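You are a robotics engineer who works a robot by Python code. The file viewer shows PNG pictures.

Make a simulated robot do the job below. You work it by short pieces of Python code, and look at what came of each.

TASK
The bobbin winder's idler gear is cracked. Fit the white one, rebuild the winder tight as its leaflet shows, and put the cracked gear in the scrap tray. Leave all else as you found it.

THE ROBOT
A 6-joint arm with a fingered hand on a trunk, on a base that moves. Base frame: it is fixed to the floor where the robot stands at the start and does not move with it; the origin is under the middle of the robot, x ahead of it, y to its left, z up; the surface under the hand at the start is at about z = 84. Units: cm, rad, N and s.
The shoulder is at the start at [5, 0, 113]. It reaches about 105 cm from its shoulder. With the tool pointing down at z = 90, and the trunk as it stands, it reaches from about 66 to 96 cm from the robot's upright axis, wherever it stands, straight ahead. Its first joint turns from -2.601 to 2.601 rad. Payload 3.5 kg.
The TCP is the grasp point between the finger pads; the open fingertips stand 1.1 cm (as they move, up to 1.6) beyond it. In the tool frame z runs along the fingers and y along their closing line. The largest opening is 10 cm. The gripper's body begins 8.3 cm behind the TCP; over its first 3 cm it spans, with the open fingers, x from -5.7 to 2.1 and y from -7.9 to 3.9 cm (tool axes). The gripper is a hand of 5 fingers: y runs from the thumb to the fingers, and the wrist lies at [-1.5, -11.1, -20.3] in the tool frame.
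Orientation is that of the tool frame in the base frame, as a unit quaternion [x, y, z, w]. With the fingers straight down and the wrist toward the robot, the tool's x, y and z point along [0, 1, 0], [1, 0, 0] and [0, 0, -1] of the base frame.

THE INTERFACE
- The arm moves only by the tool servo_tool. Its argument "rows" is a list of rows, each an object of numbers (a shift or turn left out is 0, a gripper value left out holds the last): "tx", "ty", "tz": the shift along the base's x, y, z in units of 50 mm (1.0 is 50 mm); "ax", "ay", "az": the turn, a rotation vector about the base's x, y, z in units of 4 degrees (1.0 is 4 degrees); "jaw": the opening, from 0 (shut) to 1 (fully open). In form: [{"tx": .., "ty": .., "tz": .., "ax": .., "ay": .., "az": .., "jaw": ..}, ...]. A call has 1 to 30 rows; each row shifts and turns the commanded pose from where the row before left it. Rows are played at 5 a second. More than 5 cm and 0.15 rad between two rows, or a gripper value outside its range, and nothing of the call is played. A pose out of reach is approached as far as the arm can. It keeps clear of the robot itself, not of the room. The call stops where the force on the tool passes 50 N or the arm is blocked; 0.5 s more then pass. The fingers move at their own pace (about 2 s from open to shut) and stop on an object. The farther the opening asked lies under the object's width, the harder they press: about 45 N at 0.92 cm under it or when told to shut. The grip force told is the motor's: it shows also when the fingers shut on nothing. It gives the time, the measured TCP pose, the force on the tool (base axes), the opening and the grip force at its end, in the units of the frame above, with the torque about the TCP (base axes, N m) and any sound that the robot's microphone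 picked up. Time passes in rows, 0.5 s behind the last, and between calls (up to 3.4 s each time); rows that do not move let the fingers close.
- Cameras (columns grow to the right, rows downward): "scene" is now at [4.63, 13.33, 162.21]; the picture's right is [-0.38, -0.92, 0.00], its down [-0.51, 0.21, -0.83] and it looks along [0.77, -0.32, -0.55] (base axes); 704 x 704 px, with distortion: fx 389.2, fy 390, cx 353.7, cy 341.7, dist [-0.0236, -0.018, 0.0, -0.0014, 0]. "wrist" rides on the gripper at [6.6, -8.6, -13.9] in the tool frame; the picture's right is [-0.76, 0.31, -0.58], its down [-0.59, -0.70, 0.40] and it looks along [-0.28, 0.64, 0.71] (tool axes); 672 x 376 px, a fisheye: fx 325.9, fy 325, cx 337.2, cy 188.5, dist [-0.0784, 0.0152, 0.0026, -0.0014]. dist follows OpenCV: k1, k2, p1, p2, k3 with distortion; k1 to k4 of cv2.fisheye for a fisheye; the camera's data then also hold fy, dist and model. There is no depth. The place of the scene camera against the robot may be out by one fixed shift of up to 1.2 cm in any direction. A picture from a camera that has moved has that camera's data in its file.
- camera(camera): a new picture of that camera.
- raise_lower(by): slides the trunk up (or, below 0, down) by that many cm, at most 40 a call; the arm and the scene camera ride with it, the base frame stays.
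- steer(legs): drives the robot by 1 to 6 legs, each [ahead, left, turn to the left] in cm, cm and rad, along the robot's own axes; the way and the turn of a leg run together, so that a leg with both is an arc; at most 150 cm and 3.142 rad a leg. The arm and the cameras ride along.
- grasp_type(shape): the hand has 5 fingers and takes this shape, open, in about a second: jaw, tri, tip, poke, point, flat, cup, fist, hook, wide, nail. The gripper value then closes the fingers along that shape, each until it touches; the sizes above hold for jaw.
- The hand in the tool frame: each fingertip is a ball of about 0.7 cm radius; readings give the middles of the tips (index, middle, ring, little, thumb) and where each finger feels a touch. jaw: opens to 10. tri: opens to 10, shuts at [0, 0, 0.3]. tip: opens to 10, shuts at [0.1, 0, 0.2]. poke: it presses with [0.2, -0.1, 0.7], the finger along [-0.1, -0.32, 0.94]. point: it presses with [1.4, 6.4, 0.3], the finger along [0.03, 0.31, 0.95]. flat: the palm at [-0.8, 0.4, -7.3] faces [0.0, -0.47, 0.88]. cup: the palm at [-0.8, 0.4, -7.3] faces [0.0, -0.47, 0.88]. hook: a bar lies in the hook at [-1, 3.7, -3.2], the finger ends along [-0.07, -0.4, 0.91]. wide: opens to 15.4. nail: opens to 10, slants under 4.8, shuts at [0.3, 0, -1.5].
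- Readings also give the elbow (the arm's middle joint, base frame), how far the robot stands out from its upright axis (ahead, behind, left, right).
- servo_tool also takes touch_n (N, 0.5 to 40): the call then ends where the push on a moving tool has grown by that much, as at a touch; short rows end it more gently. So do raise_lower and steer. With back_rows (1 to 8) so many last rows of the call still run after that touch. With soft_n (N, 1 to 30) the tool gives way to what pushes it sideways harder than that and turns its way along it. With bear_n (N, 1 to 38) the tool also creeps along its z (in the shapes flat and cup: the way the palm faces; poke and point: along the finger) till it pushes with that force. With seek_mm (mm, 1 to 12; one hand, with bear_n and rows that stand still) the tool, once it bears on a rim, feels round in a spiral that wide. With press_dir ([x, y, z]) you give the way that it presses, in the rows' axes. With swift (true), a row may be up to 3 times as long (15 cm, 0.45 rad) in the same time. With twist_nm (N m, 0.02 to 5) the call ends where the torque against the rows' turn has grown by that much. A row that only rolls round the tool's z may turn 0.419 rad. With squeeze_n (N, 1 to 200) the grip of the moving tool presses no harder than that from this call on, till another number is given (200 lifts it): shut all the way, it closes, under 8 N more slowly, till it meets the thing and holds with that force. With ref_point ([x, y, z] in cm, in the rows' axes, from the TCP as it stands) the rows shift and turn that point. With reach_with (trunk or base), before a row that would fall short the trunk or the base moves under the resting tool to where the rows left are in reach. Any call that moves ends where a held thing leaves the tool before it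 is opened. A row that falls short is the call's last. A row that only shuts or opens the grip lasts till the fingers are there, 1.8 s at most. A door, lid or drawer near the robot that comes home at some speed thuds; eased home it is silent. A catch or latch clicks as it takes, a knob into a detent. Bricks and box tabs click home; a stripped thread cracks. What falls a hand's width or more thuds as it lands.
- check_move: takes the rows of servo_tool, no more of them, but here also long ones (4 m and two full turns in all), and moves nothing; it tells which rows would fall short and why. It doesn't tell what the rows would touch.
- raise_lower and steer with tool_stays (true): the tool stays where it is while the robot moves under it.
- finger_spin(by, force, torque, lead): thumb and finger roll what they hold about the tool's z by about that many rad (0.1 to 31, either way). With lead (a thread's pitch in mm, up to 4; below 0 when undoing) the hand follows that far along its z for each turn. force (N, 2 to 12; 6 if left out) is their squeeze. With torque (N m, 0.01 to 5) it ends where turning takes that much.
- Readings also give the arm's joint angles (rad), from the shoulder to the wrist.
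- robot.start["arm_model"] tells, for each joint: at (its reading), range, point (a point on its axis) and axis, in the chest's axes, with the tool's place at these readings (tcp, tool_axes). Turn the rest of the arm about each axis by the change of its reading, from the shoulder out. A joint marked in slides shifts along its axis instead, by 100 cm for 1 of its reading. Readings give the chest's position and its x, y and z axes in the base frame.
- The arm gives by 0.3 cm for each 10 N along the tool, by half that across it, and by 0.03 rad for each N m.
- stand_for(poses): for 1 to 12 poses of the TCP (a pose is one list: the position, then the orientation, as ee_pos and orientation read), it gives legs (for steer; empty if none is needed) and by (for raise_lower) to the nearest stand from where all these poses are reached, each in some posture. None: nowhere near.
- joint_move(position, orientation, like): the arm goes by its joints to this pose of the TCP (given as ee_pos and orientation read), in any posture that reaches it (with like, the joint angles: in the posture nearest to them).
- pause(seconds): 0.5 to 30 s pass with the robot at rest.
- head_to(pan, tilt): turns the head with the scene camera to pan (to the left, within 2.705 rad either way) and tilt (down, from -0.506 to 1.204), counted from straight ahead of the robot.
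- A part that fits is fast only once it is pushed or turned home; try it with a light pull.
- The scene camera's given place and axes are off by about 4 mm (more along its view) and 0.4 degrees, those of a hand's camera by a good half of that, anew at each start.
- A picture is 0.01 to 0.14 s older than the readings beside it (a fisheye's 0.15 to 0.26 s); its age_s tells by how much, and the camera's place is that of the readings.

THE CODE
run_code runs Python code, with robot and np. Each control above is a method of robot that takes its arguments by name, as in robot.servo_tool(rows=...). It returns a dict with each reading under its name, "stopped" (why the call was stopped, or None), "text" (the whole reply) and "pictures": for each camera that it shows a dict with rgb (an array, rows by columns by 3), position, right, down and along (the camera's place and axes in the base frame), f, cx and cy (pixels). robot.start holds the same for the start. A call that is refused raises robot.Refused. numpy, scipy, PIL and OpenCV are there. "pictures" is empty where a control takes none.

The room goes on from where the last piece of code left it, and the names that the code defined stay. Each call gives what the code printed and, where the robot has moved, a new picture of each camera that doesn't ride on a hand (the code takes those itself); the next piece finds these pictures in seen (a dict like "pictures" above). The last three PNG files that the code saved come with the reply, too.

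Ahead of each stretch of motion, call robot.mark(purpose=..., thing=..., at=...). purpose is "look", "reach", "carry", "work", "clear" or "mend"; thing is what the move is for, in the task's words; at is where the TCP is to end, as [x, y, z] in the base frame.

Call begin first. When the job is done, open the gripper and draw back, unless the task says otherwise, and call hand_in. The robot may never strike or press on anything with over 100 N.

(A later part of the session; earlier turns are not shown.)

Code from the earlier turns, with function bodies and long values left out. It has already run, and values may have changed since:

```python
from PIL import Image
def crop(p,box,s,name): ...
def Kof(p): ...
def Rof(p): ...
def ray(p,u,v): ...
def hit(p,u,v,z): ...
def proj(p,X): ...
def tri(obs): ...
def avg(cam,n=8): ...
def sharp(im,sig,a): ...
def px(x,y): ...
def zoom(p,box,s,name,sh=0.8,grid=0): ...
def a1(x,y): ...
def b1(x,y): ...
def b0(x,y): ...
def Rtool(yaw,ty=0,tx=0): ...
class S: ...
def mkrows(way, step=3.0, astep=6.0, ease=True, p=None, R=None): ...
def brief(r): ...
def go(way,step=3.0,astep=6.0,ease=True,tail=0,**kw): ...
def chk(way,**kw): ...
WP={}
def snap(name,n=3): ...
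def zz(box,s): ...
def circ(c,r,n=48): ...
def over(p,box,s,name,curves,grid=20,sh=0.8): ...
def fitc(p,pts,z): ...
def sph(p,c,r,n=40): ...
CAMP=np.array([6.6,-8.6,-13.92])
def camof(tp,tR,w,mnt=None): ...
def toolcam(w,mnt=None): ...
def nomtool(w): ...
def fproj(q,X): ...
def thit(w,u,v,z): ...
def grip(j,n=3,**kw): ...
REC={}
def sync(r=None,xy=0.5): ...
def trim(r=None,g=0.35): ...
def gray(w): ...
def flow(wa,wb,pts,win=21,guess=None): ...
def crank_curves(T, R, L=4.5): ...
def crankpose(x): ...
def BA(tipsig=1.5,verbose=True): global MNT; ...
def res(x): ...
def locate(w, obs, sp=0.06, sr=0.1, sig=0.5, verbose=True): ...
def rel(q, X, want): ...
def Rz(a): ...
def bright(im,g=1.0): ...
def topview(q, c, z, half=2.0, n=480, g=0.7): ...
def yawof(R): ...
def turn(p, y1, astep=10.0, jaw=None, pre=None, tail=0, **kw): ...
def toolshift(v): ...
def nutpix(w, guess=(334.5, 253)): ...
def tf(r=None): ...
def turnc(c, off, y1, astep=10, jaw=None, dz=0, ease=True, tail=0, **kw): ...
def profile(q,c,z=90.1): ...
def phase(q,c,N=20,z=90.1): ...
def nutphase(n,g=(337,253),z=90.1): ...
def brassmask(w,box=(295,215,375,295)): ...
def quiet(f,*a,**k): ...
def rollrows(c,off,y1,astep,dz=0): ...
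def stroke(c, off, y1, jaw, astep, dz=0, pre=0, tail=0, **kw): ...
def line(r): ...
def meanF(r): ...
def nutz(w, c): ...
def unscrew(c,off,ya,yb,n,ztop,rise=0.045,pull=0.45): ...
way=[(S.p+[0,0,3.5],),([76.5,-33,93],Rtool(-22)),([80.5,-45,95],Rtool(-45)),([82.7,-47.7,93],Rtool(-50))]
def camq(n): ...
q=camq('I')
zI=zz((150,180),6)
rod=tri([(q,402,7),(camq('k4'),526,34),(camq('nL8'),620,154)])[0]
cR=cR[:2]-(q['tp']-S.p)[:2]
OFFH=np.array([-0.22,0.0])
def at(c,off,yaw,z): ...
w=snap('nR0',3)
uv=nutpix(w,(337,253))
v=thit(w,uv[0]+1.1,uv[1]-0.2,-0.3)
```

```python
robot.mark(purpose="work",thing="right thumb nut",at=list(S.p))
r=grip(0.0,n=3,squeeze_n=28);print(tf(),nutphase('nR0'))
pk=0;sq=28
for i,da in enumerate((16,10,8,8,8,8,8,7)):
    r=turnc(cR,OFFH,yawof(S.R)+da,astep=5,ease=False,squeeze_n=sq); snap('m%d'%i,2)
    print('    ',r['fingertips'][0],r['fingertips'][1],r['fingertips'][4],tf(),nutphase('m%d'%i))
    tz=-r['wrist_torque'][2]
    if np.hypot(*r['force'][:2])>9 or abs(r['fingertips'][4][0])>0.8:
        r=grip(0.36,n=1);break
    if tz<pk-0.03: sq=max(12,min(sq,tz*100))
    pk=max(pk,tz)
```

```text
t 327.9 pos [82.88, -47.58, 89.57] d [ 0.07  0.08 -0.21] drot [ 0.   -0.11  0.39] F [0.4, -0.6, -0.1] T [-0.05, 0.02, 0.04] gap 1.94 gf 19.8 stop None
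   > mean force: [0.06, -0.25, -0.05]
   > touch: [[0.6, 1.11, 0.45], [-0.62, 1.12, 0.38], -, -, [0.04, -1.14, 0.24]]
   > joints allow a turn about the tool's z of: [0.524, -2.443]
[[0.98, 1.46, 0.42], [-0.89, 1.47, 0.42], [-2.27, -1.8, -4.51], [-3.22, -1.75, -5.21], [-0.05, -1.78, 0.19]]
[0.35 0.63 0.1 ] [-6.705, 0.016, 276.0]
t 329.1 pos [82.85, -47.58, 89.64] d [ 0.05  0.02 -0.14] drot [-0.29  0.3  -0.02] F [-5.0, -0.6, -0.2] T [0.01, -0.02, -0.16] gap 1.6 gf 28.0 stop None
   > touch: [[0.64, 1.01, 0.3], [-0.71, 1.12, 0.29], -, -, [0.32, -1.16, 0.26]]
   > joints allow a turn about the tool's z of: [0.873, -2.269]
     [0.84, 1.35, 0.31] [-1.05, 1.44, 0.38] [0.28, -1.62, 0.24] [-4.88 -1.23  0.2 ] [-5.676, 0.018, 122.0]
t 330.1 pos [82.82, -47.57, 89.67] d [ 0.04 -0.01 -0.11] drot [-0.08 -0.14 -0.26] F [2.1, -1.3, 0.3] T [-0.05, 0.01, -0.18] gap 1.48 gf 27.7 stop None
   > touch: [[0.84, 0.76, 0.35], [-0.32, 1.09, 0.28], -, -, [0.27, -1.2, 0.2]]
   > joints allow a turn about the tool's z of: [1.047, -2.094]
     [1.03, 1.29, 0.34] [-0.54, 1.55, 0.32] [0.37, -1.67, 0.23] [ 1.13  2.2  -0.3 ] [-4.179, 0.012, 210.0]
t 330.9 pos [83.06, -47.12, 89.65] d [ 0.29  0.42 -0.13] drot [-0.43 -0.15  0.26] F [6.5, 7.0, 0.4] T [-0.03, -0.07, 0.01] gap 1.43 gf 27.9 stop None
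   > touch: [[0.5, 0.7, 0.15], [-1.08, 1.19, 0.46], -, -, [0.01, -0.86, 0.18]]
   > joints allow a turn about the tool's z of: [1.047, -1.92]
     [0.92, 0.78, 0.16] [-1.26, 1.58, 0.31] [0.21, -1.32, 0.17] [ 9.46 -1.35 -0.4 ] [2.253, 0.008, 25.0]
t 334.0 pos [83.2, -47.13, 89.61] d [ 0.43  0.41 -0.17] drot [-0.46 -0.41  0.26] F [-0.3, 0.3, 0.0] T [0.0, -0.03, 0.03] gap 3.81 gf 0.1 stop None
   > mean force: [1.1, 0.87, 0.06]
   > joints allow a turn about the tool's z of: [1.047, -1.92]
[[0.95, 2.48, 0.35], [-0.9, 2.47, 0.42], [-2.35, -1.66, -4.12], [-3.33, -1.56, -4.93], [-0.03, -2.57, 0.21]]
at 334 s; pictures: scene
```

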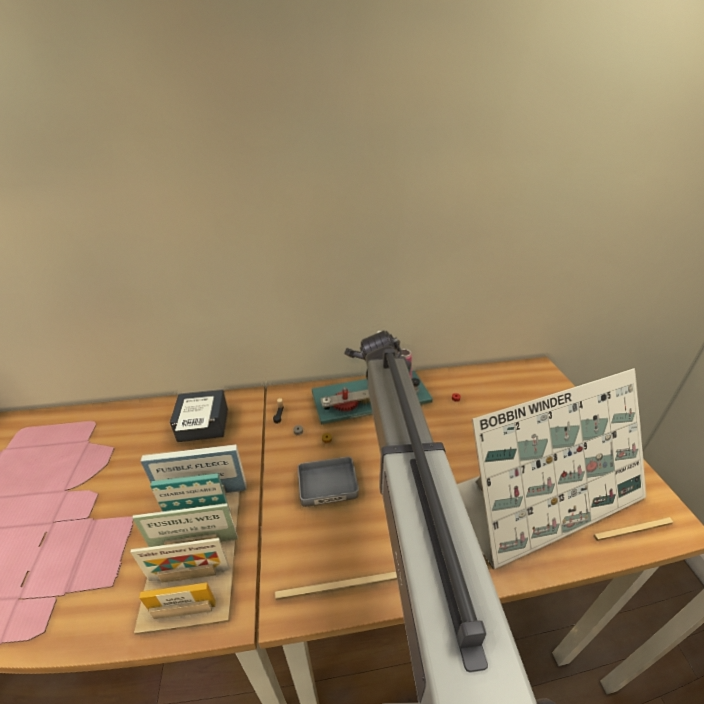

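```python
w=snap('nR1',4);w['free']=False
uv,a=brassmask(w,(300,220,385,300));print(uv,a)
uv=nutpix(w,uv+[4.2,-2]);q=camq('nR1');print(uv,hit(q,uv[0]+1.1,uv[1]-0.2,90.05),cR,nutphase('nR1',uv))
i1=zoom(w,(290,215,380,305),7,None,grid=10);i2=zoom(WP['m1'],(290,215,380,305),7,None,grid=10)
Image.fromarray(np.hstack([i2,i1])).save('a.png')
```

```text
[343.44 258.33] 1862
[347.94 256.71] [ 82.65 -47.66  90.05] [ 82.59 -47.68] [-6.308, 0.01, 232.0]
at 334 s; pictures: a.png
```

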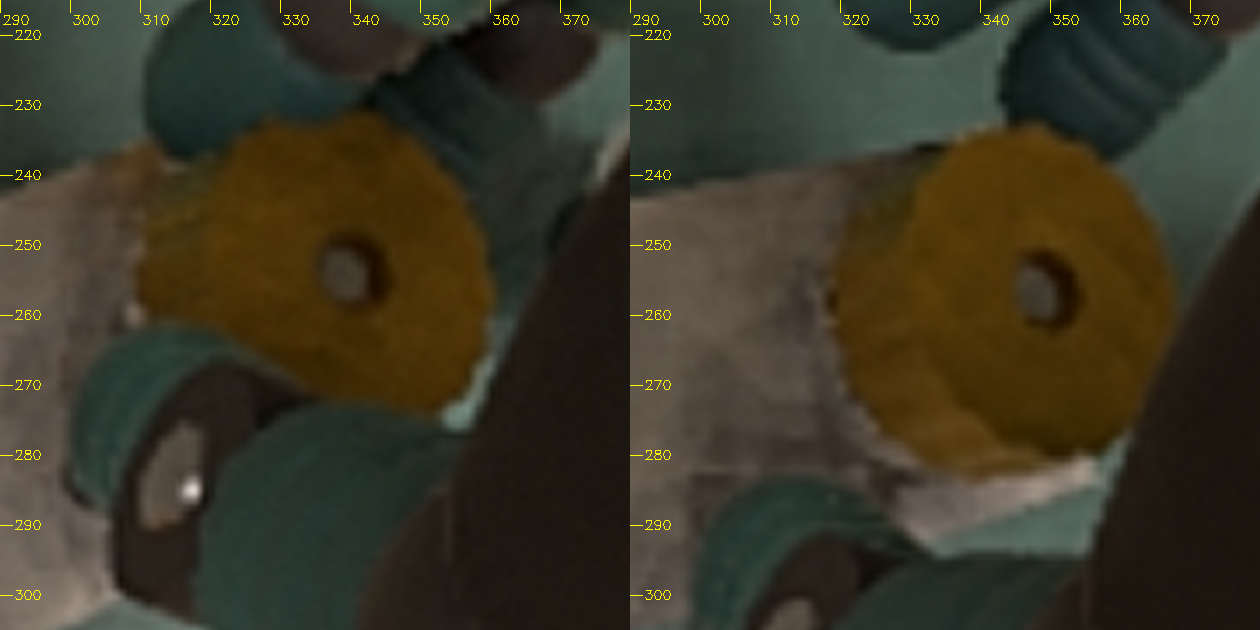

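```python
cR=np.array([82.6,-47.68])
OFFH=np.array([-0.15,0.0])
r=turnc(cR,OFFH,-85,astep=12,tail=1);S.p[2]+=0.3*(r['ee_pos'][2]-S.p[2])
w=snap('nR2',3);uv=nutpix(w,(337,253));v=thit(w,uv[0]+1.1,uv[1]-0.2,-0.35);print(uv,v,nutphase('nR2'))
r=grip(0.0,n=3,squeeze_n=20);print(tf())
r=grip(0.0,n=2,squeeze_n=38);print(tf())
w=snap('nR3',3);uv=nutpix(w,(337,253));v=thit(w,uv[0]+1.1,uv[1]-0.2,-0.35);print(uv,v)
```

```text
t 335.4 pos [82.82, -47.66, 89.72] d [ 0.07  0.01 -0.06] drot [0.11 0.   0.04] F [-0.1, 0.2, -1.0] T [-0.02, 0.02, 0.0] gap 3.8 gf 0.2 stop None
   > joints allow a turn about the tool's z of: [0.524, -2.443]
[336.64 253.22] [-0.15 -0.05 -0.35] [-6.263, 0.013, 269.0]
t 338.3 pos [82.79, -47.67, 89.68] d [ 0.04 -0.   -0.08] drot [0.22 0.12 0.16] F [0.6, 1.1, -0.6] T [0.0, -0.02, 0.03] gap 1.92 gf 14.1 stop None
   > mean force: [-0.18, 0.02, 0.16]
   > touch: [[0.7, 1.08, 0.23], [-0.6, 1.12, 0.33], -, -, [0.06, -1.22, 0.22]]
   > joints allow a turn about the tool's z of: [0.524, -2.443]
[[0.81, 1.55, 0.33], [-0.89, 1.53, 0.29], [-2.3, -1.97, -5.51], [-3.19, -1.67, -6.31], [-0.06, -1.68, 0.16]]
[ 0.69 -1.04  0.6 ]
t 339.3 pos [82.57, -47.71, 89.68] d [-0.18 -0.04 -0.08] drot [0.11 0.   0.16] F [-4.0, 1.6, -0.1] T [0.0, 0.02, -0.07] gap 1.28 gf 38.0 stop None
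   > mean force: [-0.15, 1.48, 0.1]
   > touch: [[0.89, 1.06, 0.39], [-0.74, 0.84, 0.29], -, -, [0.1, -1.34, 0.26]]
   > joints allow a turn about the tool's z of: [0.524, -2.443]
[[0.88, 1.45, 0.32], [-0.95, 1.23, 0.35], [-2.27, -1.91, -5.55], [-3.17, -1.73, -6.14], [0.19, -1.69, 0.25]]
[-3.85 -1.94  0.1 ]
[335.83 252.47] [-0.09 -0.04 -0.35]
at 339 s; pictures: scene
```

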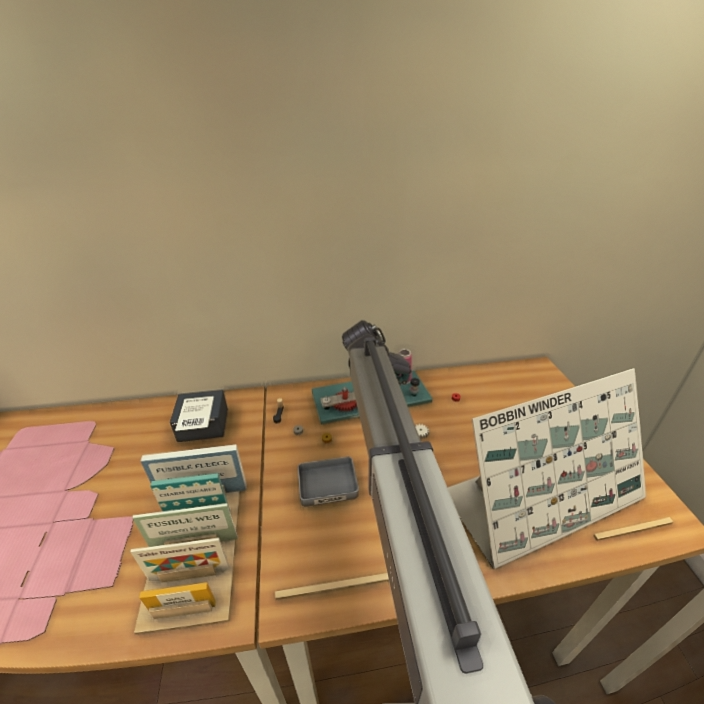

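```python
pk=0;sq=38;off=OFFH.copy()
for i,da in enumerate((12,8,7,7,7,7,8,8,8)):
    off=off+np.array([-0.012*np.clip(tf()[0],-8,8),0]);off[0]=np.clip(off[0],-0.25,0.08)
    r=turnc(cR,off,yawof(S.R)+da,astep=4,ease=False,squeeze_n=sq); snap('m%d'%i,2)
    print('    ',off,r['fingertips'][0],r['fingertips'][1],r['fingertips'][4],tf(),nutphase('m%d'%i))
    tz=-r['wrist_torque'][2]
    if np.hypot(*r['force'][:2])>12 or abs(r['fingertips'][4][0])>0.9 or tz<pk-0.15:
        r=grip(0.36,n=1);break
    if tz<pk-0.03: sq=max(12,min(sq,tz*110))
    pk=max(pk,tz)
```

```text
t 340.4 pos [82.42, -47.77, 89.71] d [-0.28 -0.12 -0.05] drot [-0.13  0.1  -0.2 ] F [-7.7, -3.2, 0.5] T [-0.03, -0.01, -0.19] gap 1.17 gf 38.2 stop None
   > touch: [[0.75, 1.25, 0.46], [-0.58, 0.77, 0.34], -, -, [0.44, -1.18, 0.24]]
   > joints allow a turn about the tool's z of: [0.698, -2.269]
     [-0.1  0. ] [0.79, 1.62, 0.4] [-0.9, 1.07, 0.31] [0.38, -1.6, 0.16] [-8.3   0.81 -0.5 ] [-4.383, 0.022, 87.0]
t 341.2 pos [82.27, -47.9, 89.62] d [-0.34 -0.22 -0.14] drot [-0.41  0.26 -0.4 ] F [-6.8, -1.7, -0.2] T [-0.02, -0.02, -0.34] gap 1.18 gf 38.4 stop None
   > touch: [[0.77, 1.32, 0.38], [-0.5, 0.76, 0.14], -, -, [0.38, -1.16, 0.27]]
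   > joints allow a turn about the tool's z of: [0.873, -2.094]
     [-0.01  0.  ] [0.79, 1.62, 0.4] [-0.76, 1.02, 0.18] [0.47, -1.58, 0.26] [-6.88 -1.33  0.2 ] [-2.871, 0.009, 105.0]
t 342.1 pos [82.51, -47.62, 89.72] d [-0.03  0.1  -0.04] drot [-0.14  0.08 -0.57] F [0.0, 2.4, 0.1] T [-0.08, -0.06, -0.24] gap 1.18 gf 38.2 stop None
   > touch: [[0.73, 1.22, 0.4], [-0.78, 0.82, 0.19], -, -, [0.23, -1.12, 0.21]]
   > joints allow a turn about the tool's z of: [1.047, -2.094]
     [0.07 0.  ] [1.03, 1.55, 0.42] [-1.08, 1.07, 0.21] [0.37, -1.48, 0.23] [ 1.27 -2.04 -0.1 ] [-4.098, 0.017, 104.0]
t 343.0 pos [82.77, -48.48, 89.72] d [ 0.22 -0.76 -0.04] drot [-0.25  0.03  0.01] F [6.9, -10.7, 0.6] T [0.0, -0.01, -0.04] gap 0.92 gf 27.2 stop None
   > touch: [[0.84, 0.7, 0.32], -, -, -, [-0.7, 0.67, -0.17]]
   > joints allow a turn about the tool's z of: [1.047, -1.92]
     [0.06 0.  ] [0.77, 1.1, 0.29] [-0.56, 1.11, 0.21] [-0.89, 0.76, -0.79] [-1.37 12.66 -0.6 ] [-4.499, 0.006, 120.0]
t 345.7 pos [82.65, -48.19, 89.88] d [ 0.1  -0.47  0.12] drot [-0.43 -0.15  0.01] F [0.5, -0.1, -0.3] T [0.04, 0.02, 0.03] gap 3.77 gf 0.1 stop None
   > mean force: [2.66, -7.98, 1.61]
   > joints allow a turn about the tool's z of: [1.047, -1.92]
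[[0.85, 2.52, 0.45], [-0.8, 2.53, 0.38], [-2.34, -1.79, -3.99], [-3.3, -1.57, -4.92], [-0.06, -2.56, 0.3]]
at 346 s; pictures: scene
```

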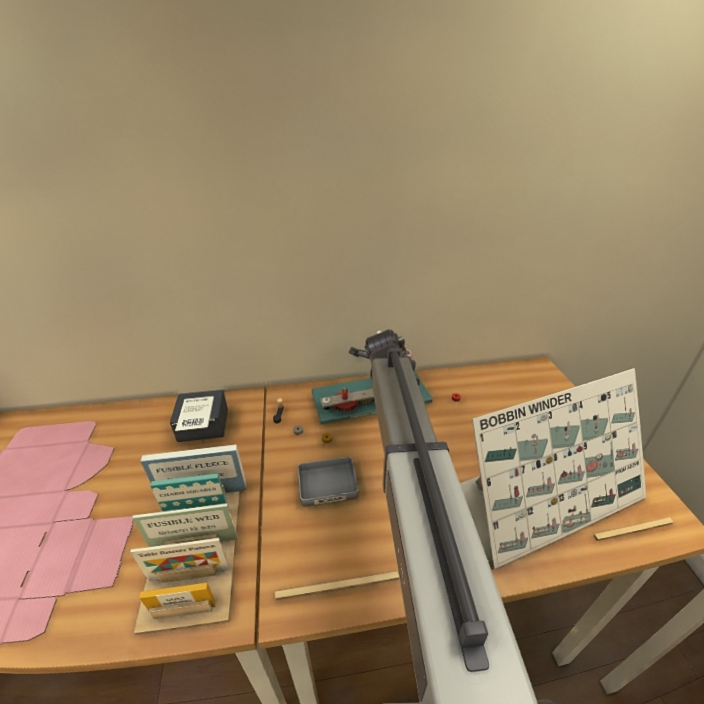

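```python
w=snap('nR4',4);w['free']=False
uv,a=brassmask(w,(285,215,375,300));uv=nutpix(w,uv+[4.2,-2]);q=camq('nR4');c=hit(q,uv[0]+1.1,uv[1]-0.2,90.05);print(uv,c,cR,nutphase('nR4',uv))
cR=(cR+c[:2])/2
r=turnc(cR,[-0.12,0],-85,astep=12,tail=1);S.p[2]+=0.3*(r['ee_pos'][2]-S.p[2])
w=snap('nR5',4);uv=nutpix(w,(337,253));v=thit(w,uv[0]+1.1,uv[1]-0.2,-0.35);print(uv,v,nutphase('nR5'))
i1=zoom(WP['nR2'],(295,215,370,290),9,None,grid=10);i2=zoom(w,(295,215,370,290),9,None,grid=10)
Image.fromarray(bright(np.hstack([i1,i2]),0.65)).save('a.png')
```

```text
[326.56 256.05] [ 82.59 -47.62  90.05] [ 82.6  -47.68] [-3.571, 0.016, 246.0]
t 347.0 pos [82.71, -47.61, 89.81] d [-0.    0.03  0.05] drot [ 0.   -0.11  0.04] F [0.1, -0.2, 0.0] T [-0.01, -0.03, 0.0] gap 3.77 gf 0.1 stop None
   > joints allow a turn about the tool's z of: [0.524, -2.443]
[334.72 251.18] [-0.   -0.02 -0.35] [-4.425, 0.013, 274.0]
at 347 s; pictures: scene, a.png
```

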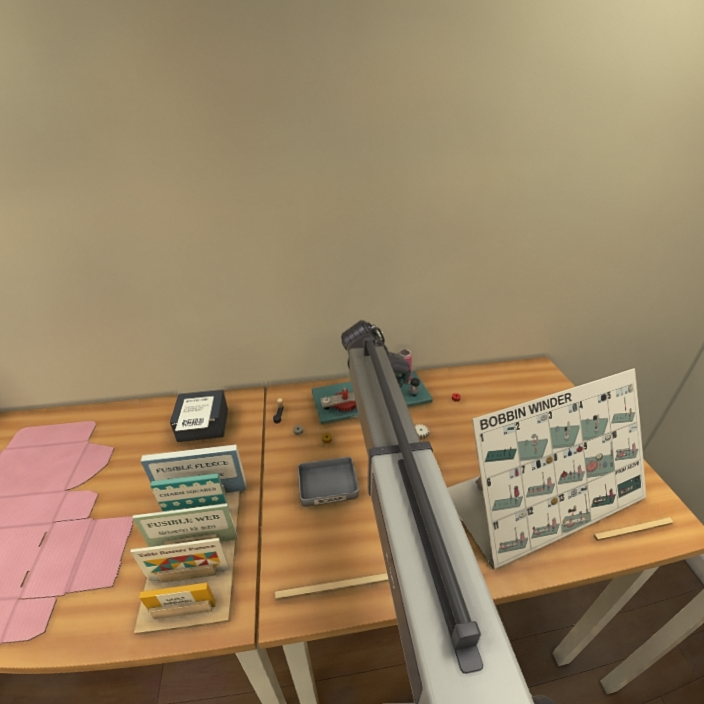

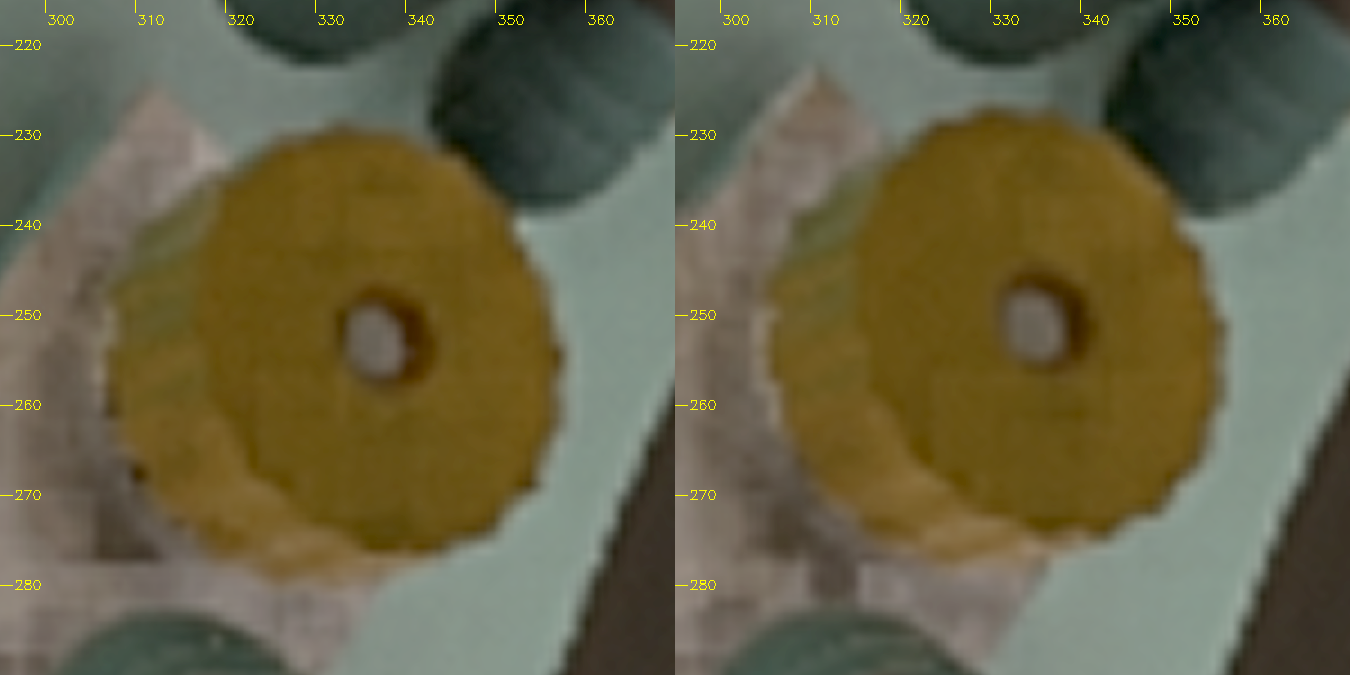

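```python
OFFH=np.array([-0.17,0.0]);cR=cR+toolshift([0.1,0])[:2]
r=go([at(cR,OFFH,-85,S.p[2]-0.05)],ease=False,tail=1)
r=grip(0.0,n=5,squeeze_n=45);print(tf())
w=snap('nR6',3);uv=nutpix(w,(337,253));v=thit(w,uv[0]+1.1,uv[1]-0.2,-0.35);print(uv,v)
pk=0
if np.hypot(*tf()[:2])<9:
  for i,da in enumerate((20,8,8,8,8,8)):
    r=turnc(cR,OFFH,yawof(S.R)+da,astep=8,ease=False); snap('m%d'%i,2)
    print('    ',r['fingertips'][0],r['fingertips'][1],r['fingertips'][4],tf(),nutphase('m%d'%i))
    tz=-r['wrist_torque'][2]
    if np.hypot(*r['force'][:2])>13 or abs(r['fingertips'][4][0])>0.9 or tz<pk-0.2:
        r=grip(0.36,n=1);break
    pk=max(pk,tz)
```

```text
t 347.7 pos [82.72, -47.62, 89.77] d [-0.14  0.01  0.04] drot [0.   0.   0.04] F [0.3, 0.2, 0.5] T [-0.02, 0.02, -0.01] gap 3.77 gf 0.2 stop None
   > joints allow a turn about the tool's z of: [0.524, -2.443]
t 349.8 pos [82.92, -47.6, 89.64] d [ 0.06  0.03 -0.09] drot [-0.11 -0.    0.27] F [2.2, 1.5, -0.7] T [-0.08, -0.01, 0.03] gap 1.23 gf 44.7 stop None
   > mean force: [1.2, 0.26, -0.08]
   > touch: [[0.71, 0.94, 0.28], [-0.83, 1.15, 0.41], -, -, [0.04, -1.17, 0.17]]
   > joints allow a turn about the tool's z of: [0.524, -2.443]
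[[0.85, 1.21, 0.26], [-0.95, 1.54, 0.49], [-2.29, -1.96, -5.16], [-3.21, -1.83, -6.09], [0.15, -1.54, 0.16]]
[ 2.32 -1.3   0.7 ]
[339.6  253.18] [-0.31  0.05 -0.35]
t 350.9 pos [82.67, -47.55, 89.62] d [-0.18  0.02 -0.11] drot [-0.14  0.09 -0.29] F [0.0, -0.1, -0.2] T [-0.02, -0.02, 0.02] gap 1.23 gf 45.0 stop None
   > touch: [[0.68, 0.99, 0.24], [-0.79, 0.93, 0.32], -, -, [0.55, -1.03, 0.21]]
   > joints allow a turn about the tool's z of: [0.873, -2.094]
     [0.92, 1.29, 0.28] [-0.99, 1.37, 0.32] [0.69, -1.41, 0.12] [-0.04  0.09  0.2 ] [-3.278, 0.013, 84.0]
t 351.5 pos [82.96, -47.39, 89.75] d [0.12 0.16 0.02] drot [-0.36  0.01 -0.37] F [4.0, 2.1, 0.5] T [-0.11, -0.01, -0.15] gap 1.28 gf 44.8 stop None
   > touch: [[0.48, 0.73, 0.33], [-0.74, 1.16, 0.35], -, -, [0.33, -0.92, 0.08]]
   > joints allow a turn about the tool's z of: [1.047, -1.92]
     [0.91, 1.06, 0.33] [-1.1, 1.37, 0.31] [0.74, -1.23, 0.17] [ 4.5   0.42 -0.5 ] [-3.527, 0.01, 86.0]
t 352.1 pos [82.93, -47.39, 89.74] d [0.11 0.14 0.01] drot [-0.35 -0.38 -0.29] F [4.5, 1.1, 0.0] T [-0.16, -0.01, -0.29] gap 1.27 gf 45.2 stop None
   > touch: [[0.56, 0.65, 0.34], [-0.75, 1.17, 0.34], -, -, [0.51, -0.99, 0.05]]
   > joints allow a turn about the tool's z of: [1.222, -1.92]
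     [0.91, 1.06, 0.33] [-1.02, 1.4, 0.34] [0.79, -1.16, 0.08] [4.12 2.12 0.  ] [-4.758, 0.008, 85.0]
t 352.6 pos [82.91, -47.36, 89.75] d [0.1  0.15 0.02] drot [-0.27 -0.5  -0.43] F [4.2, 2.0, 0.1] T [-0.13, -0.05, -0.28] gap 1.27 gf 45.1 stop None
   > touch: [[0.64, 0.71, 0.37], [-0.8, 1.13, 0.38], -, -, [0.46, -0.85, 0.05]]
   > joints allow a turn about the tool's z of: [1.222, -1.745]
     [0.91, 1.06, 0.33] [-1.02, 1.4, 0.34] [0.79, -1.16, 0.08] [ 4.26  1.86 -0.1 ] [-9.25, 0.011, 88.0]
t 353.1 pos [82.96, -47.37, 89.66] d [ 0.17  0.13 -0.07] drot [-0.46 -0.12 -0.18] F [4.1, 2.8, 0.6] T [-0.13, -0.1, -0.23] gap 1.23 gf 44.7 stop None
   > touch: [[0.65, 0.66, 0.29], [-0.85, 1.16, 0.29], -, -, [0.54, -0.95, 0.11]]
   > joints allow a turn about the tool's z of: [1.396, -1.571]
     [1.04, 1.05, 0.28] [-1.02, 1.4, 0.34] [0.79, -1.16, 0.08] [ 4.58  1.91 -0.6 ] [-3.654, 0.011, 99.0]
t 353.6 pos [82.95, -47.35, 89.67] d [ 0.18  0.14 -0.06] drot [-0.39 -0.25 -0.32] F [1.8, 3.5, -0.1] T [-0.07, -0.1, -0.16] gap 0.91 gf 45.7 stop None
   > touch: [[0.7, 0.65, 0.35], [-0.89, 1.1, 0.32], -, -, [0.4, -0.82, 0.09]]
   > joints allow a turn about the tool's z of: [1.571, -1.396]
     [1.02, 0.9, 0.29] [-1.02, 1.4, 0.34] [0.79, -1.16, 0.08] [3.93 0.15 0.1 ] [3.722, 0.011, 95.0]
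at 354 s; pictures: scene
```

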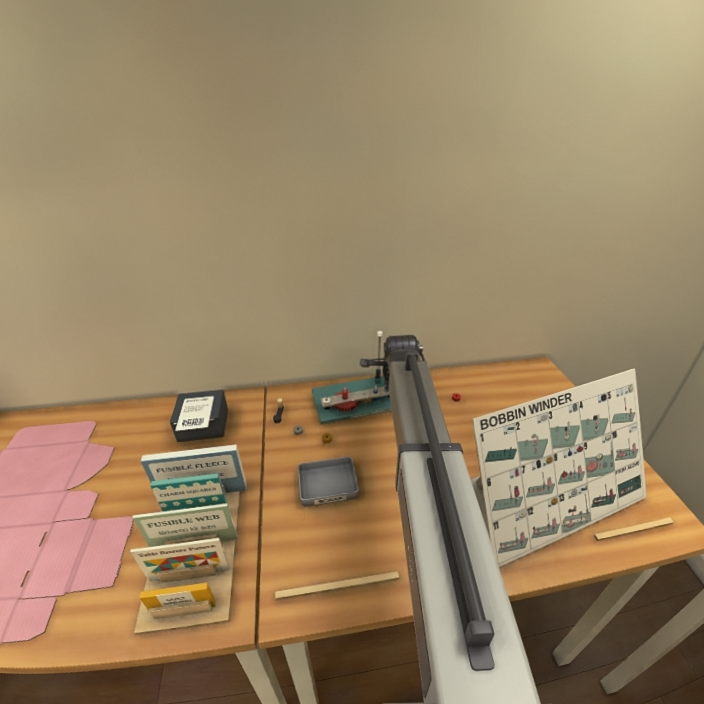

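```python
r=turnc(cR,OFFH,-12,astep=7,ease=False);print(r['fingertips'][4],tf())
OFF=np.array([-0.09,0.0])
r=stroke(cR,OFF,-105,0.35,15,pre=2,tail=1);print(line(r))
w=snap('sl',2);print(nutz(w,cR),nutphase('sl'))
r=stroke(cR,OFF,-60,0.0,10,squeeze_n=11,pre=1);print(line(r))
zoom(w,(0,0,672,376),2,'a.png')
```

```text
t 354.4 pos [82.77, -47.3, 89.58] d [ 0.04  0.18 -0.15] drot [-0.36 -0.29 -0.18] F [2.0, 4.6, 0.3] T [-0.07, -0.09, -0.15] gap 0.93 gf 45.1 stop None
   > touch: [[0.64, 0.74, 0.29], [-0.8, 1.2, 0.28], -, -, [0.57, -0.85, 0.14]]
   > joints allow a turn about the tool's z of: [1.745, -1.222]
[0.64, -1.18, 0.16] [ 4.92  1.   -0.3 ]
t 359.0 d [-0.02  0.03 -0.1 ] F [0.29 1.47 0.2 ] Tz -0.04 gap 3.57 gf 0.0 th [0.01, -2.68, 0.31] []
(np.float64(90.00882047411808), array([-0.04,  0.06]), array([331.59, 254.92]), 1934) [-1.455, 0.01, 277.0]
t 361.9 d [ 0.19  0.12 -0.07] F [ 3.59  1.38 -0.1 ] Tz -0.15 gap 1.78 gf 11.1 th [0.55, -1.56, 0.34] []
at 362 s; pictures: scene, a.png
```

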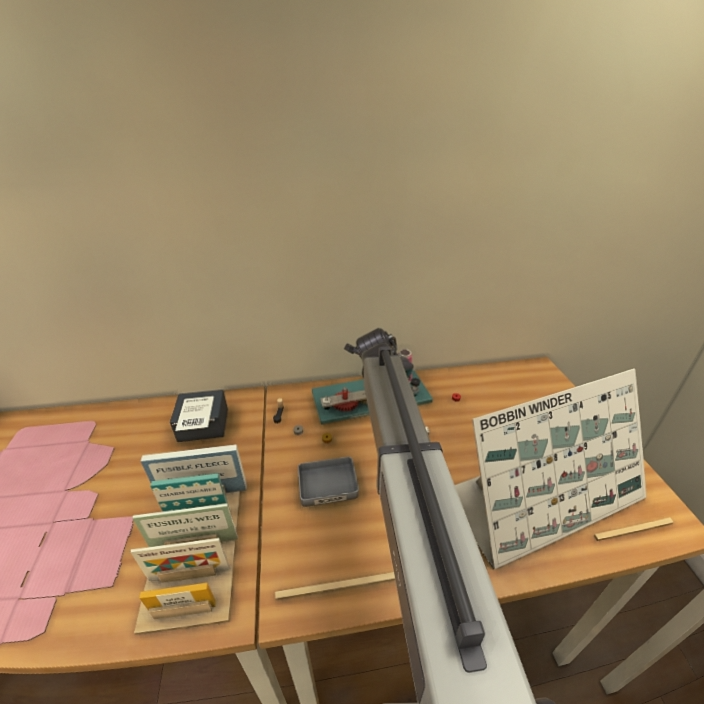

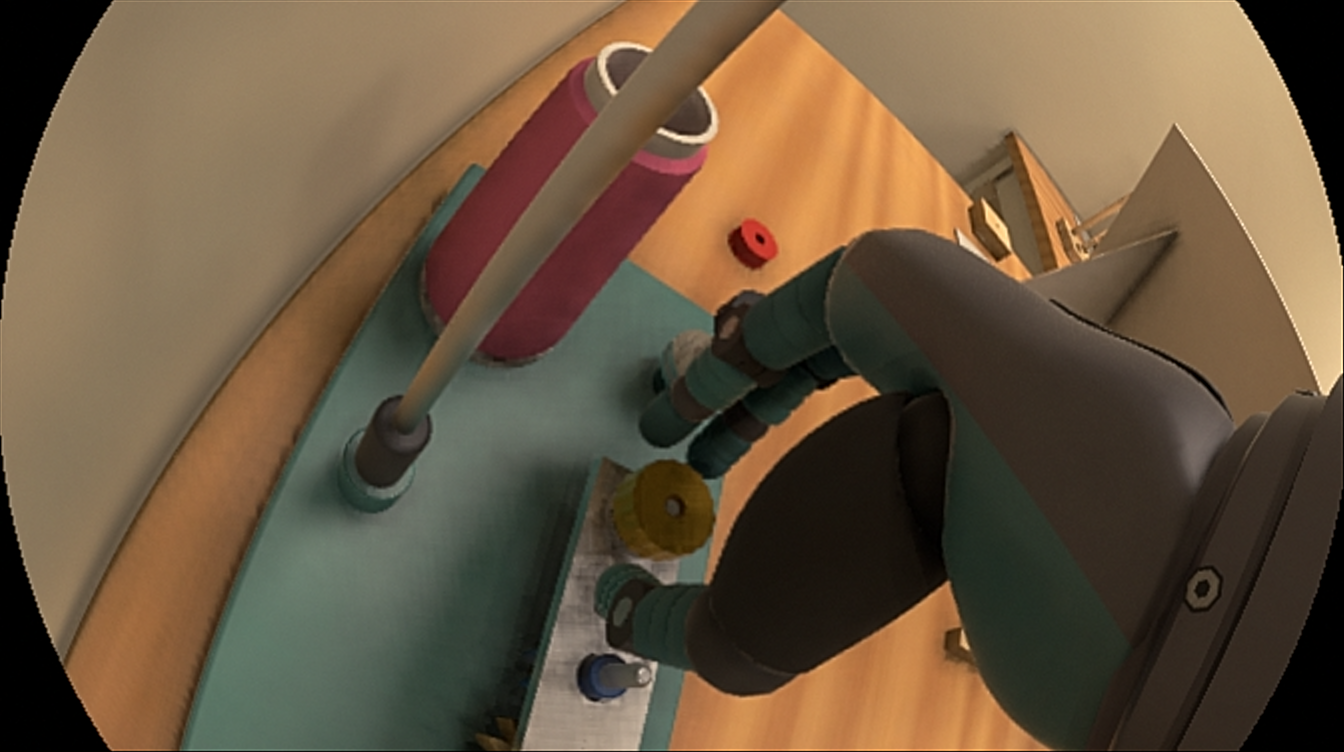

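```python
for a in (-36,-12):
    r=turnc(cR,OFF,a,astep=8,ease=False,squeeze_n=17);snap('m0',2);print(r['fingertips'][0],r['fingertips'][4],tf(),nutphase('m0'))
    if np.hypot(*r['force'][:2])>9: break
```

```text
t 362.9 pos [82.85, -47.29, 89.63] d [ 0.1   0.28 -0.1 ] drot [-0.26 -0.   -0.15] F [3.6, 7.1, 0.1] T [0.01, 0.0, -0.13] gap 1.74 gf 16.8 stop None
   > touch: [[0.49, 1.02, 0.37], [-0.72, 1.14, 0.32], -, -, [0.02, -1.03, 0.2]]
   > joints allow a turn about the tool's z of: [1.396, -1.571]
[0.93, 1.25, 0.28] [0.28, -1.63, 0.22] [ 7.86 -1.26 -0.1 ] [-0.81, 0.007, 179.0]
t 363.8 pos [82.7, -47.23, 89.55] d [-0.01  0.32 -0.18] drot [-0.2  -0.31  0.23] F [0.6, 8.2, 0.7] T [0.02, -0.02, -0.08] gap 1.39 gf 17.2 stop None
   > touch: [[0.48, 1.03, 0.26], [-0.77, 1.3, 0.45], -, -, [-0.23, -1.15, 0.23]]
   > joints allow a turn about the tool's z of: [1.745, -1.222]
[0.96, 1.14, 0.36] [0.09, -1.6, 0.22] [ 8.15 -1.12 -0.7 ] [6.455, 0.006, 150.0]
at 364 s; pictures: scene
```

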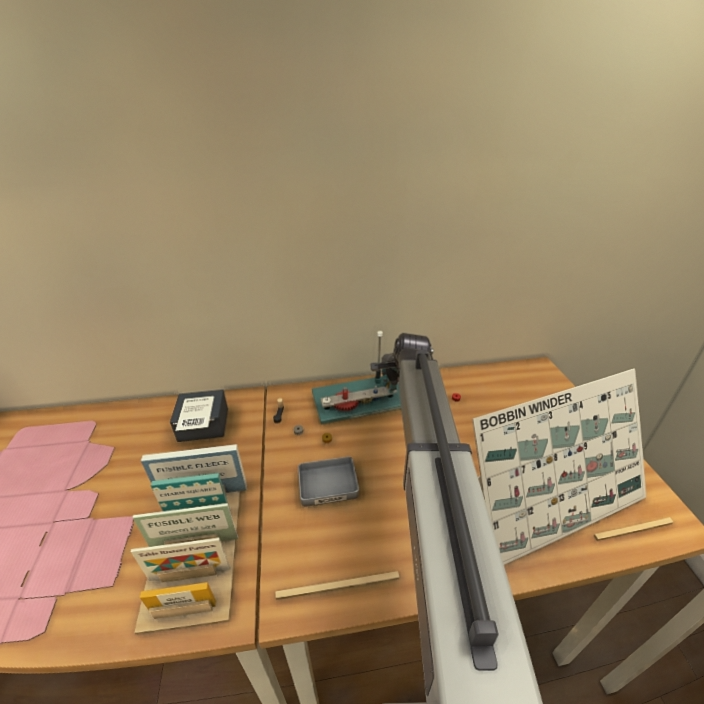

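```python
OFF=np.array([-0.05,0.0]);NZ=[]
def spinup(c,off,ya,yb,n,ztop,rise,sq=6):
    for i in range(n):
        r=stroke(c,off,ya,0.34,17,dz=ztop-0.3-S.p[2],tail=1)
        S.p+=np.array([0.2,0.2,0.3])*(np.array(r['ee_pos'])-S.p)
        w=snap('sl',2);z,e,uv,a=nutz(w,c);NZ.append(z)
        ztop=ztop+rise+0.2*np.clip(z-ztop-rise,-0.3,0.3)
        print(len(NZ),'nut top %.2f est %.2f'%(z,ztop),e,uv,a,'d',np.array(r['ee_pos'])-S.p)
        r=stroke(c,off,yb,0.0,15,dz=rise,squeeze_n=sq);print('   ',line(r))
        if np.hypot(*r['force'][:2])>6 or r['stopped']: break
    return ztop
zt=spinup(cR,OFF,-105,-12,1,90.04,0.03,sq=9)
if S.last['wrist_torque'][2]>-0.07: zt=spinup(cR,OFF,-105,-12,6,zt,0.032)
zoom(WP['sl'],(285,205,375,295),7,'a.png',grid=10)
```

```text
1 nut top 90.28 est 90.11 [-0.07  0.09] [332.75 253.25] 1946 d [-0.03  0.15  0.06]
    t 370.9 d [-0.06  0.18 -0.11] F [ 3.11  0.67 -0.5 ] Tz -0.03 gap 1.78 gf 9.3 th [0.06, -1.82, 0.16] []
2 nut top 90.13 est 90.14 [ 0.02 -0.02] [331.64 253.42] 1956 d [ 0.07 -0.03 -0.04]
    t 376.9 d [ 0.02  0.06 -0.17] F [ 1.75 -0.88  0.9 ] Tz -0.03 gap 2.03 gf 5.7 th [0.16, -1.82, 0.32] []
3 nut top 90.09 est 90.16 [-0.01  0.01] [331.89 253.61] 1970 d [ 0.06  0.04 -0.15]
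    t 383.2 d [ 0.11  0.03 -0.2 ] F [1.43 1.43 0.1 ] Tz -0.03 gap 1.84 gf 4.2 th [0.02, -1.92, 0.28] []
4 nut top 90.09 est 90.17 [-0.05  0.07] [332.39 255.17] 1925 d [ 0.03  0.03 -0.16]
    t 389.1 d [ 0.08 -0.03 -0.17] F [-1.7  2.1 -0.1] Tz -0.01 gap 1.78 gf 3.7 th [0.07, -1.81, 0.3] []
5 nut top 90.22 est 90.21 [-0.04  0.06] [330.65 254.29] 1928 d [-0.08  0.04 -0.06]
    t 394.9 d [-0.02  0.07  0.03] F [0.05 2.14 0.1 ] Tz -0.03 gap 1.62 gf 4.2 th [0.14, -1.9, 0.32] []
6 nut top 90.23 est 90.24 [ 0. -0.] [330.64 255.07] 1915 d [ 0.05 -0.08  0.04]
    t 401.1 d [ 0.02 -0.04 -0.07] F [-1.25  2.31  0.1 ] Tz -0.05 gap 1.72 gf 3.2 th [0.02, -1.75, 0.24] []
7 nut top 90.32 est 90.28 [-0.04  0.05] [331.6  254.06] 1934 d [-0.04  0.05 -0.07]
    t 406.9 d [-0.01  0.02 -0.07] F [-1.27  1.7  -0.1 ] Tz -0.01 gap 1.75 gf 6.3 th [-0.01, -1.88, 0.38] []
at 407 s; pictures: scene, a.png
```

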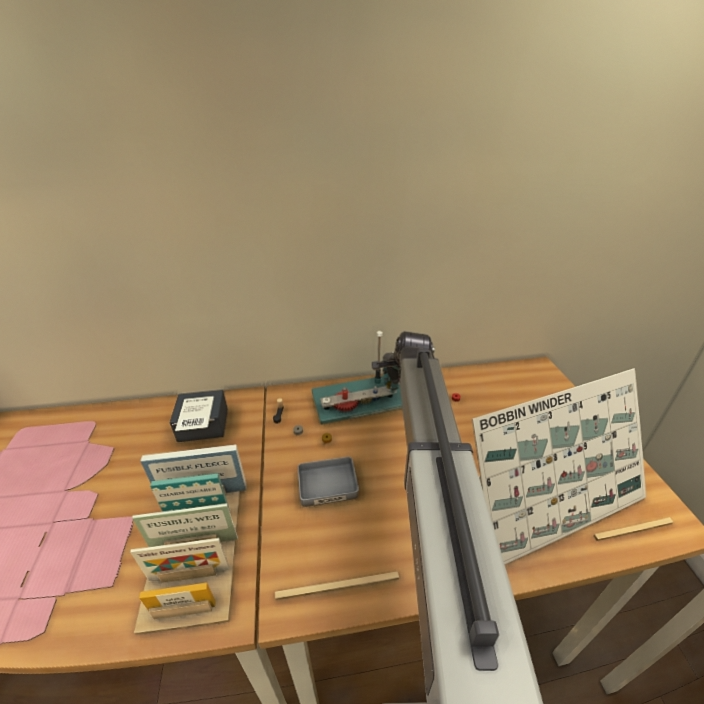

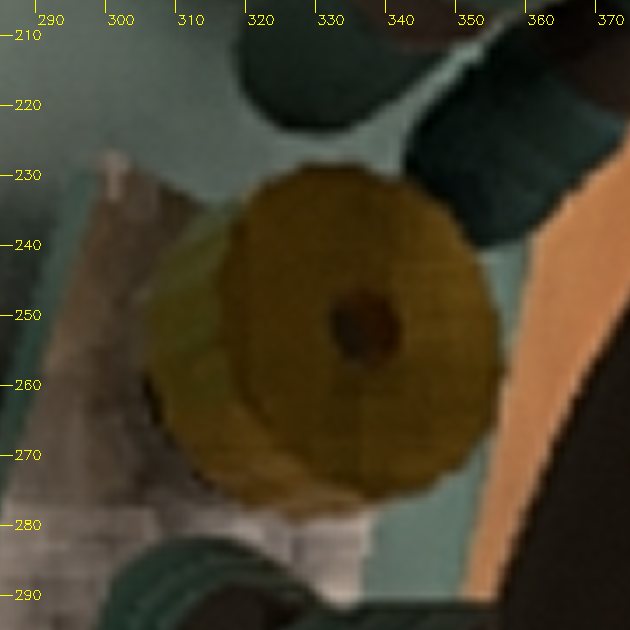

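```python
zt=spinup(cR,OFF,-105,-12,5,zt,0.032)
if not S.last['stopped'] and np.hypot(*S.last['force'][:2])<6: zt=unscrew(cR,OFF,-105,-12,5,zt,rise=0.032)
zoom(WP['sl'],(285,205,375,295),7,'a.png',grid=10)
```

```text
8 nut top 90.27 est 90.30 [-0.02  0.02] [330.7  253.94] 1925 d [ 0.02  0.08 -0.01]
    t 412.7 d [ 0.02 -0.01 -0.05] F [0.   1.94 0.1 ] Tz -0.04 gap 1.72 gf 5.9 th [0.06, -1.71, 0.35] []
9 nut top 90.31 est 90.33 [-0.05  0.07] [330.89 255.9 ] 1921 d [-0.07 -0.03 -0.01]
    t 418.8 d [ 0.03  0.12 -0.03] F [ 3.81 -0.81 -0.3 ] Tz -0.03 gap 2.07 gf 5.8 th [0.18, -1.83, 0.36] []
10 nut top 90.33 est 90.36 [-0.13  0.17] [331.17 256.26] 1945 d [-0.07  0.04  0.08]
    t 425.1 d [ 0.13 -0.11 -0.03] F [0.45 1.13 0.6 ] Tz -0.06 gap 2.07 gf 5.6 th [0.1, -1.85, 0.2] []
11 nut top 90.36 est 90.38 [-0.05  0.06] [331.66 255.87] 1929 d [ 0.07 -0.03  0.02]
    t 431.1 d [-0.03 -0.05 -0.06] F [1.63 1.9  0.3 ] Tz -0.06 gap 1.91 gf 4.4 th [-0.04, -1.84, 0.36] []
12 nut top 90.38 est 90.41 [ 0.01 -0.01] [331.55 254.63] 1958 d [ 0.1  -0.06 -0.  ]
    t 437.2 d [ 0.01 -0.12 -0.05] F [-0.04  1.24 -0.1 ] Tz -0.06 gap 1.80 gf 4.3 th [0.05, -1.78, 0.28] []
13 nut top 90.18 est 90.38 [-0.06  0.09] [331.34 255.27] 1980 d [-0.03  0.09 -0.14]
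    [ 1.27  0.73 -4.59] t 444.1 d [ 0.12 -0.24 -0.28] F [0.98 0.3  3.8 ] Tz -0.02 gap 2.05 gf 5.5 th [0.07, -1.9, 0.25] []
14 nut top 90.44 est 90.42 [-0.04  0.06] [332.18 255.58] 1982 d [-0.03 -0.   -0.02]
    [ 1.14  0.17 -2.66] t 451.3 d [-0.07 -0.18 -0.17] F [-0.08  1.55  1.9 ] Tz 0.02 gap 2.11 gf 5.6 th [0.0, -1.82, 0.2] []
15 nut top 90.31 est 90.41 [-0.08  0.11] [331.72 256.19] 1941 d [ 0.07  0.03 -0.08]
    [ 0.81  0.36 -5.32] t 458.5 d [-0.01  0.04 -0.19] F [0.58 0.8  5.5 ] Tz -0.03 gap 1.68 gf 5.9 th [-0.02, -1.67, 0.28] []
16 nut top 90.49 est 90.46 [-0.03  0.03] [331.08 254.24] 1962 d [0.03 0.06 0.06]
    [ 2.22  2.86 -3.89] t 465.9 d [-0.04  0.03 -0.28] F [3.27 0.94 4.9 ] Tz -0.04 gap 1.76 gf 6.1 th [0.11, -1.8, 0.24] []
17 nut top 90.36 est 90.46 [-0.04  0.05] [330.01 255.36] 1973 d [-0.   -0.08 -0.05]
    [ 0.95  1.45 -5.68] t 473.6 d [ 0.08  0.03 -0.25] F [1.89 0.72 5.7 ] Tz 0.00 gap 1.51 gf 6.1 th [0.03, -1.8, 0.26] []
at 474 s; pictures: scene, a.png
```

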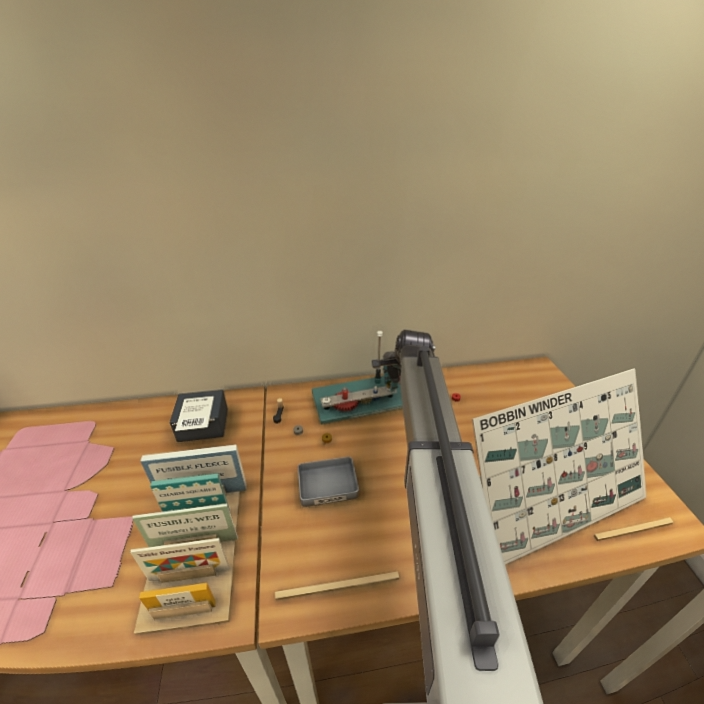

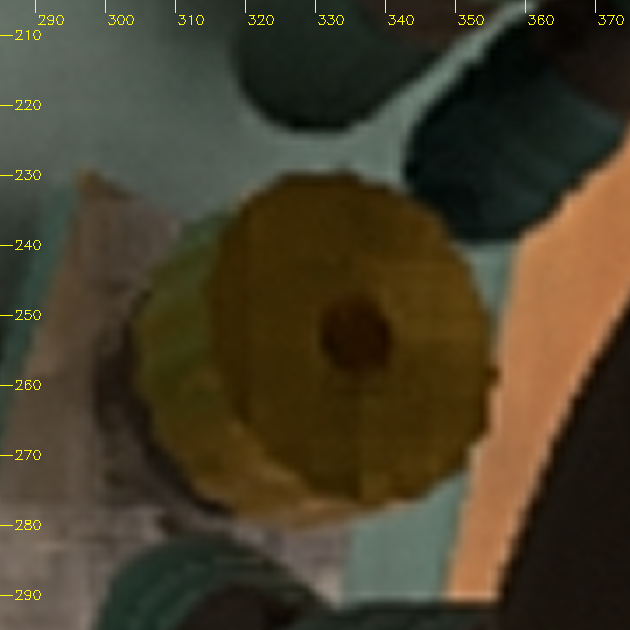

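```python
cR=cR+[-0.03,0.05]
zt=unscrew(cR,OFF,-105,-12,8,zt,rise=0.025,pull=0.4)
zoom(WP['sl'],(285,205,375,295),7,'a.png',grid=10)
```

```text
18 nut top 90.58 est 90.51 [-0.01  0.02] [331.14 253.41] 1996 d [-0.05  0.04  0.08]
    [ 1.59  0.17 -0.49] t 481.1 d [-0.   -0.11 -0.22] F [ 0.53  2.03 -0.3 ] Tz 0.01 gap 1.86 gf 4.6 th [0.01, -1.92, 0.23] []
at 481 s; pictures: scene, a.png
```

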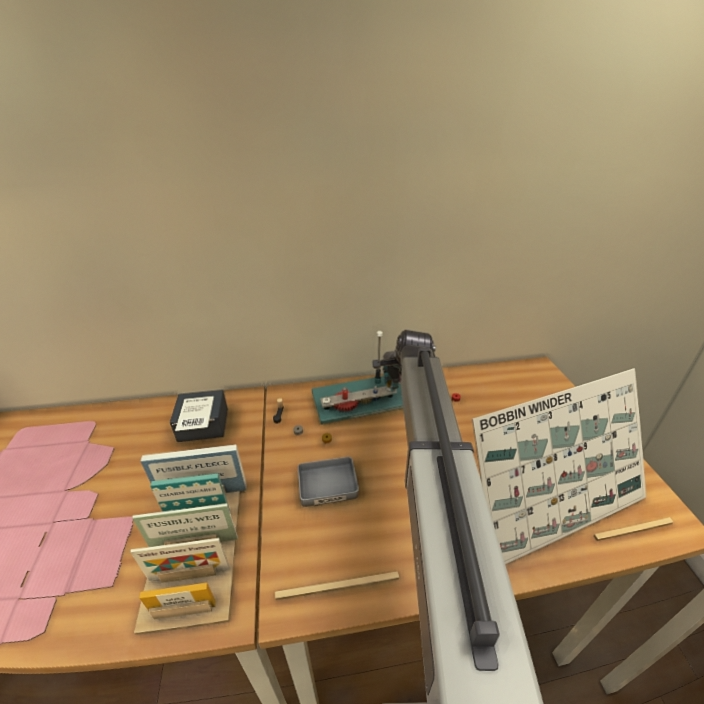

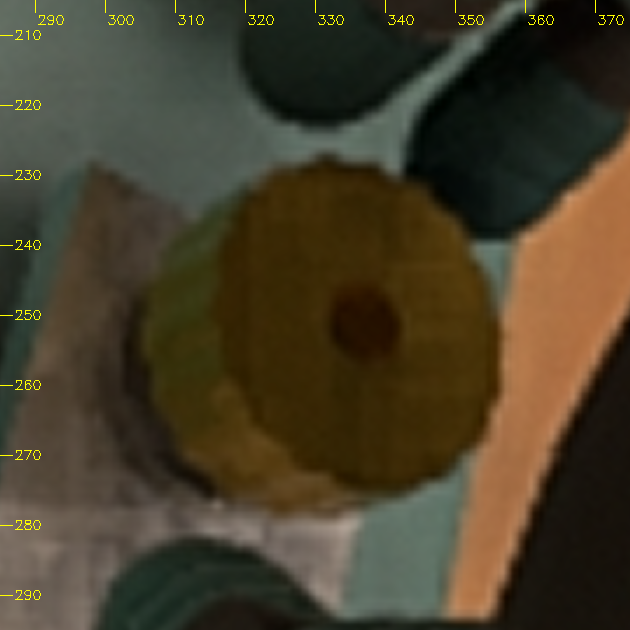

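```python
r=go([(S.p+[0.03,0,0.6],)],step=0.2,ease=False,tail=3);print(r['fingertips'])
w=snap('nR7',3);zoom(w,(265,205,385,305),7,'a.png',grid=10)
```

```text
t 482.6 pos [82.71, -47.53, 90.98] d [ 0.01  0.01 -0.18] drot [ 0.14 -0.18  0.23] F [-0.6, -0.1, -0.1] T [0.02, 0.01, -0.02] gap 1.87 gf 4.6 stop None
   > mean force: [1.22, 0.03, -0.62]
   > touch: [[0.58, 1.05, 0.29], [-0.78, 1.0, 0.48], -, -, [-0.19, -1.3, 0.38]]
   > joints allow a turn about the tool's z of: [1.745, -1.222]
[[0.89, 1.5, 0.44], [-0.87, 1.5, 0.4], [-2.29, -1.75, -5.17], [-3.27, -1.69, -6.01], [-0.03, -2.0, 0.32]]
at 483 s; pictures: scene, a.png
```

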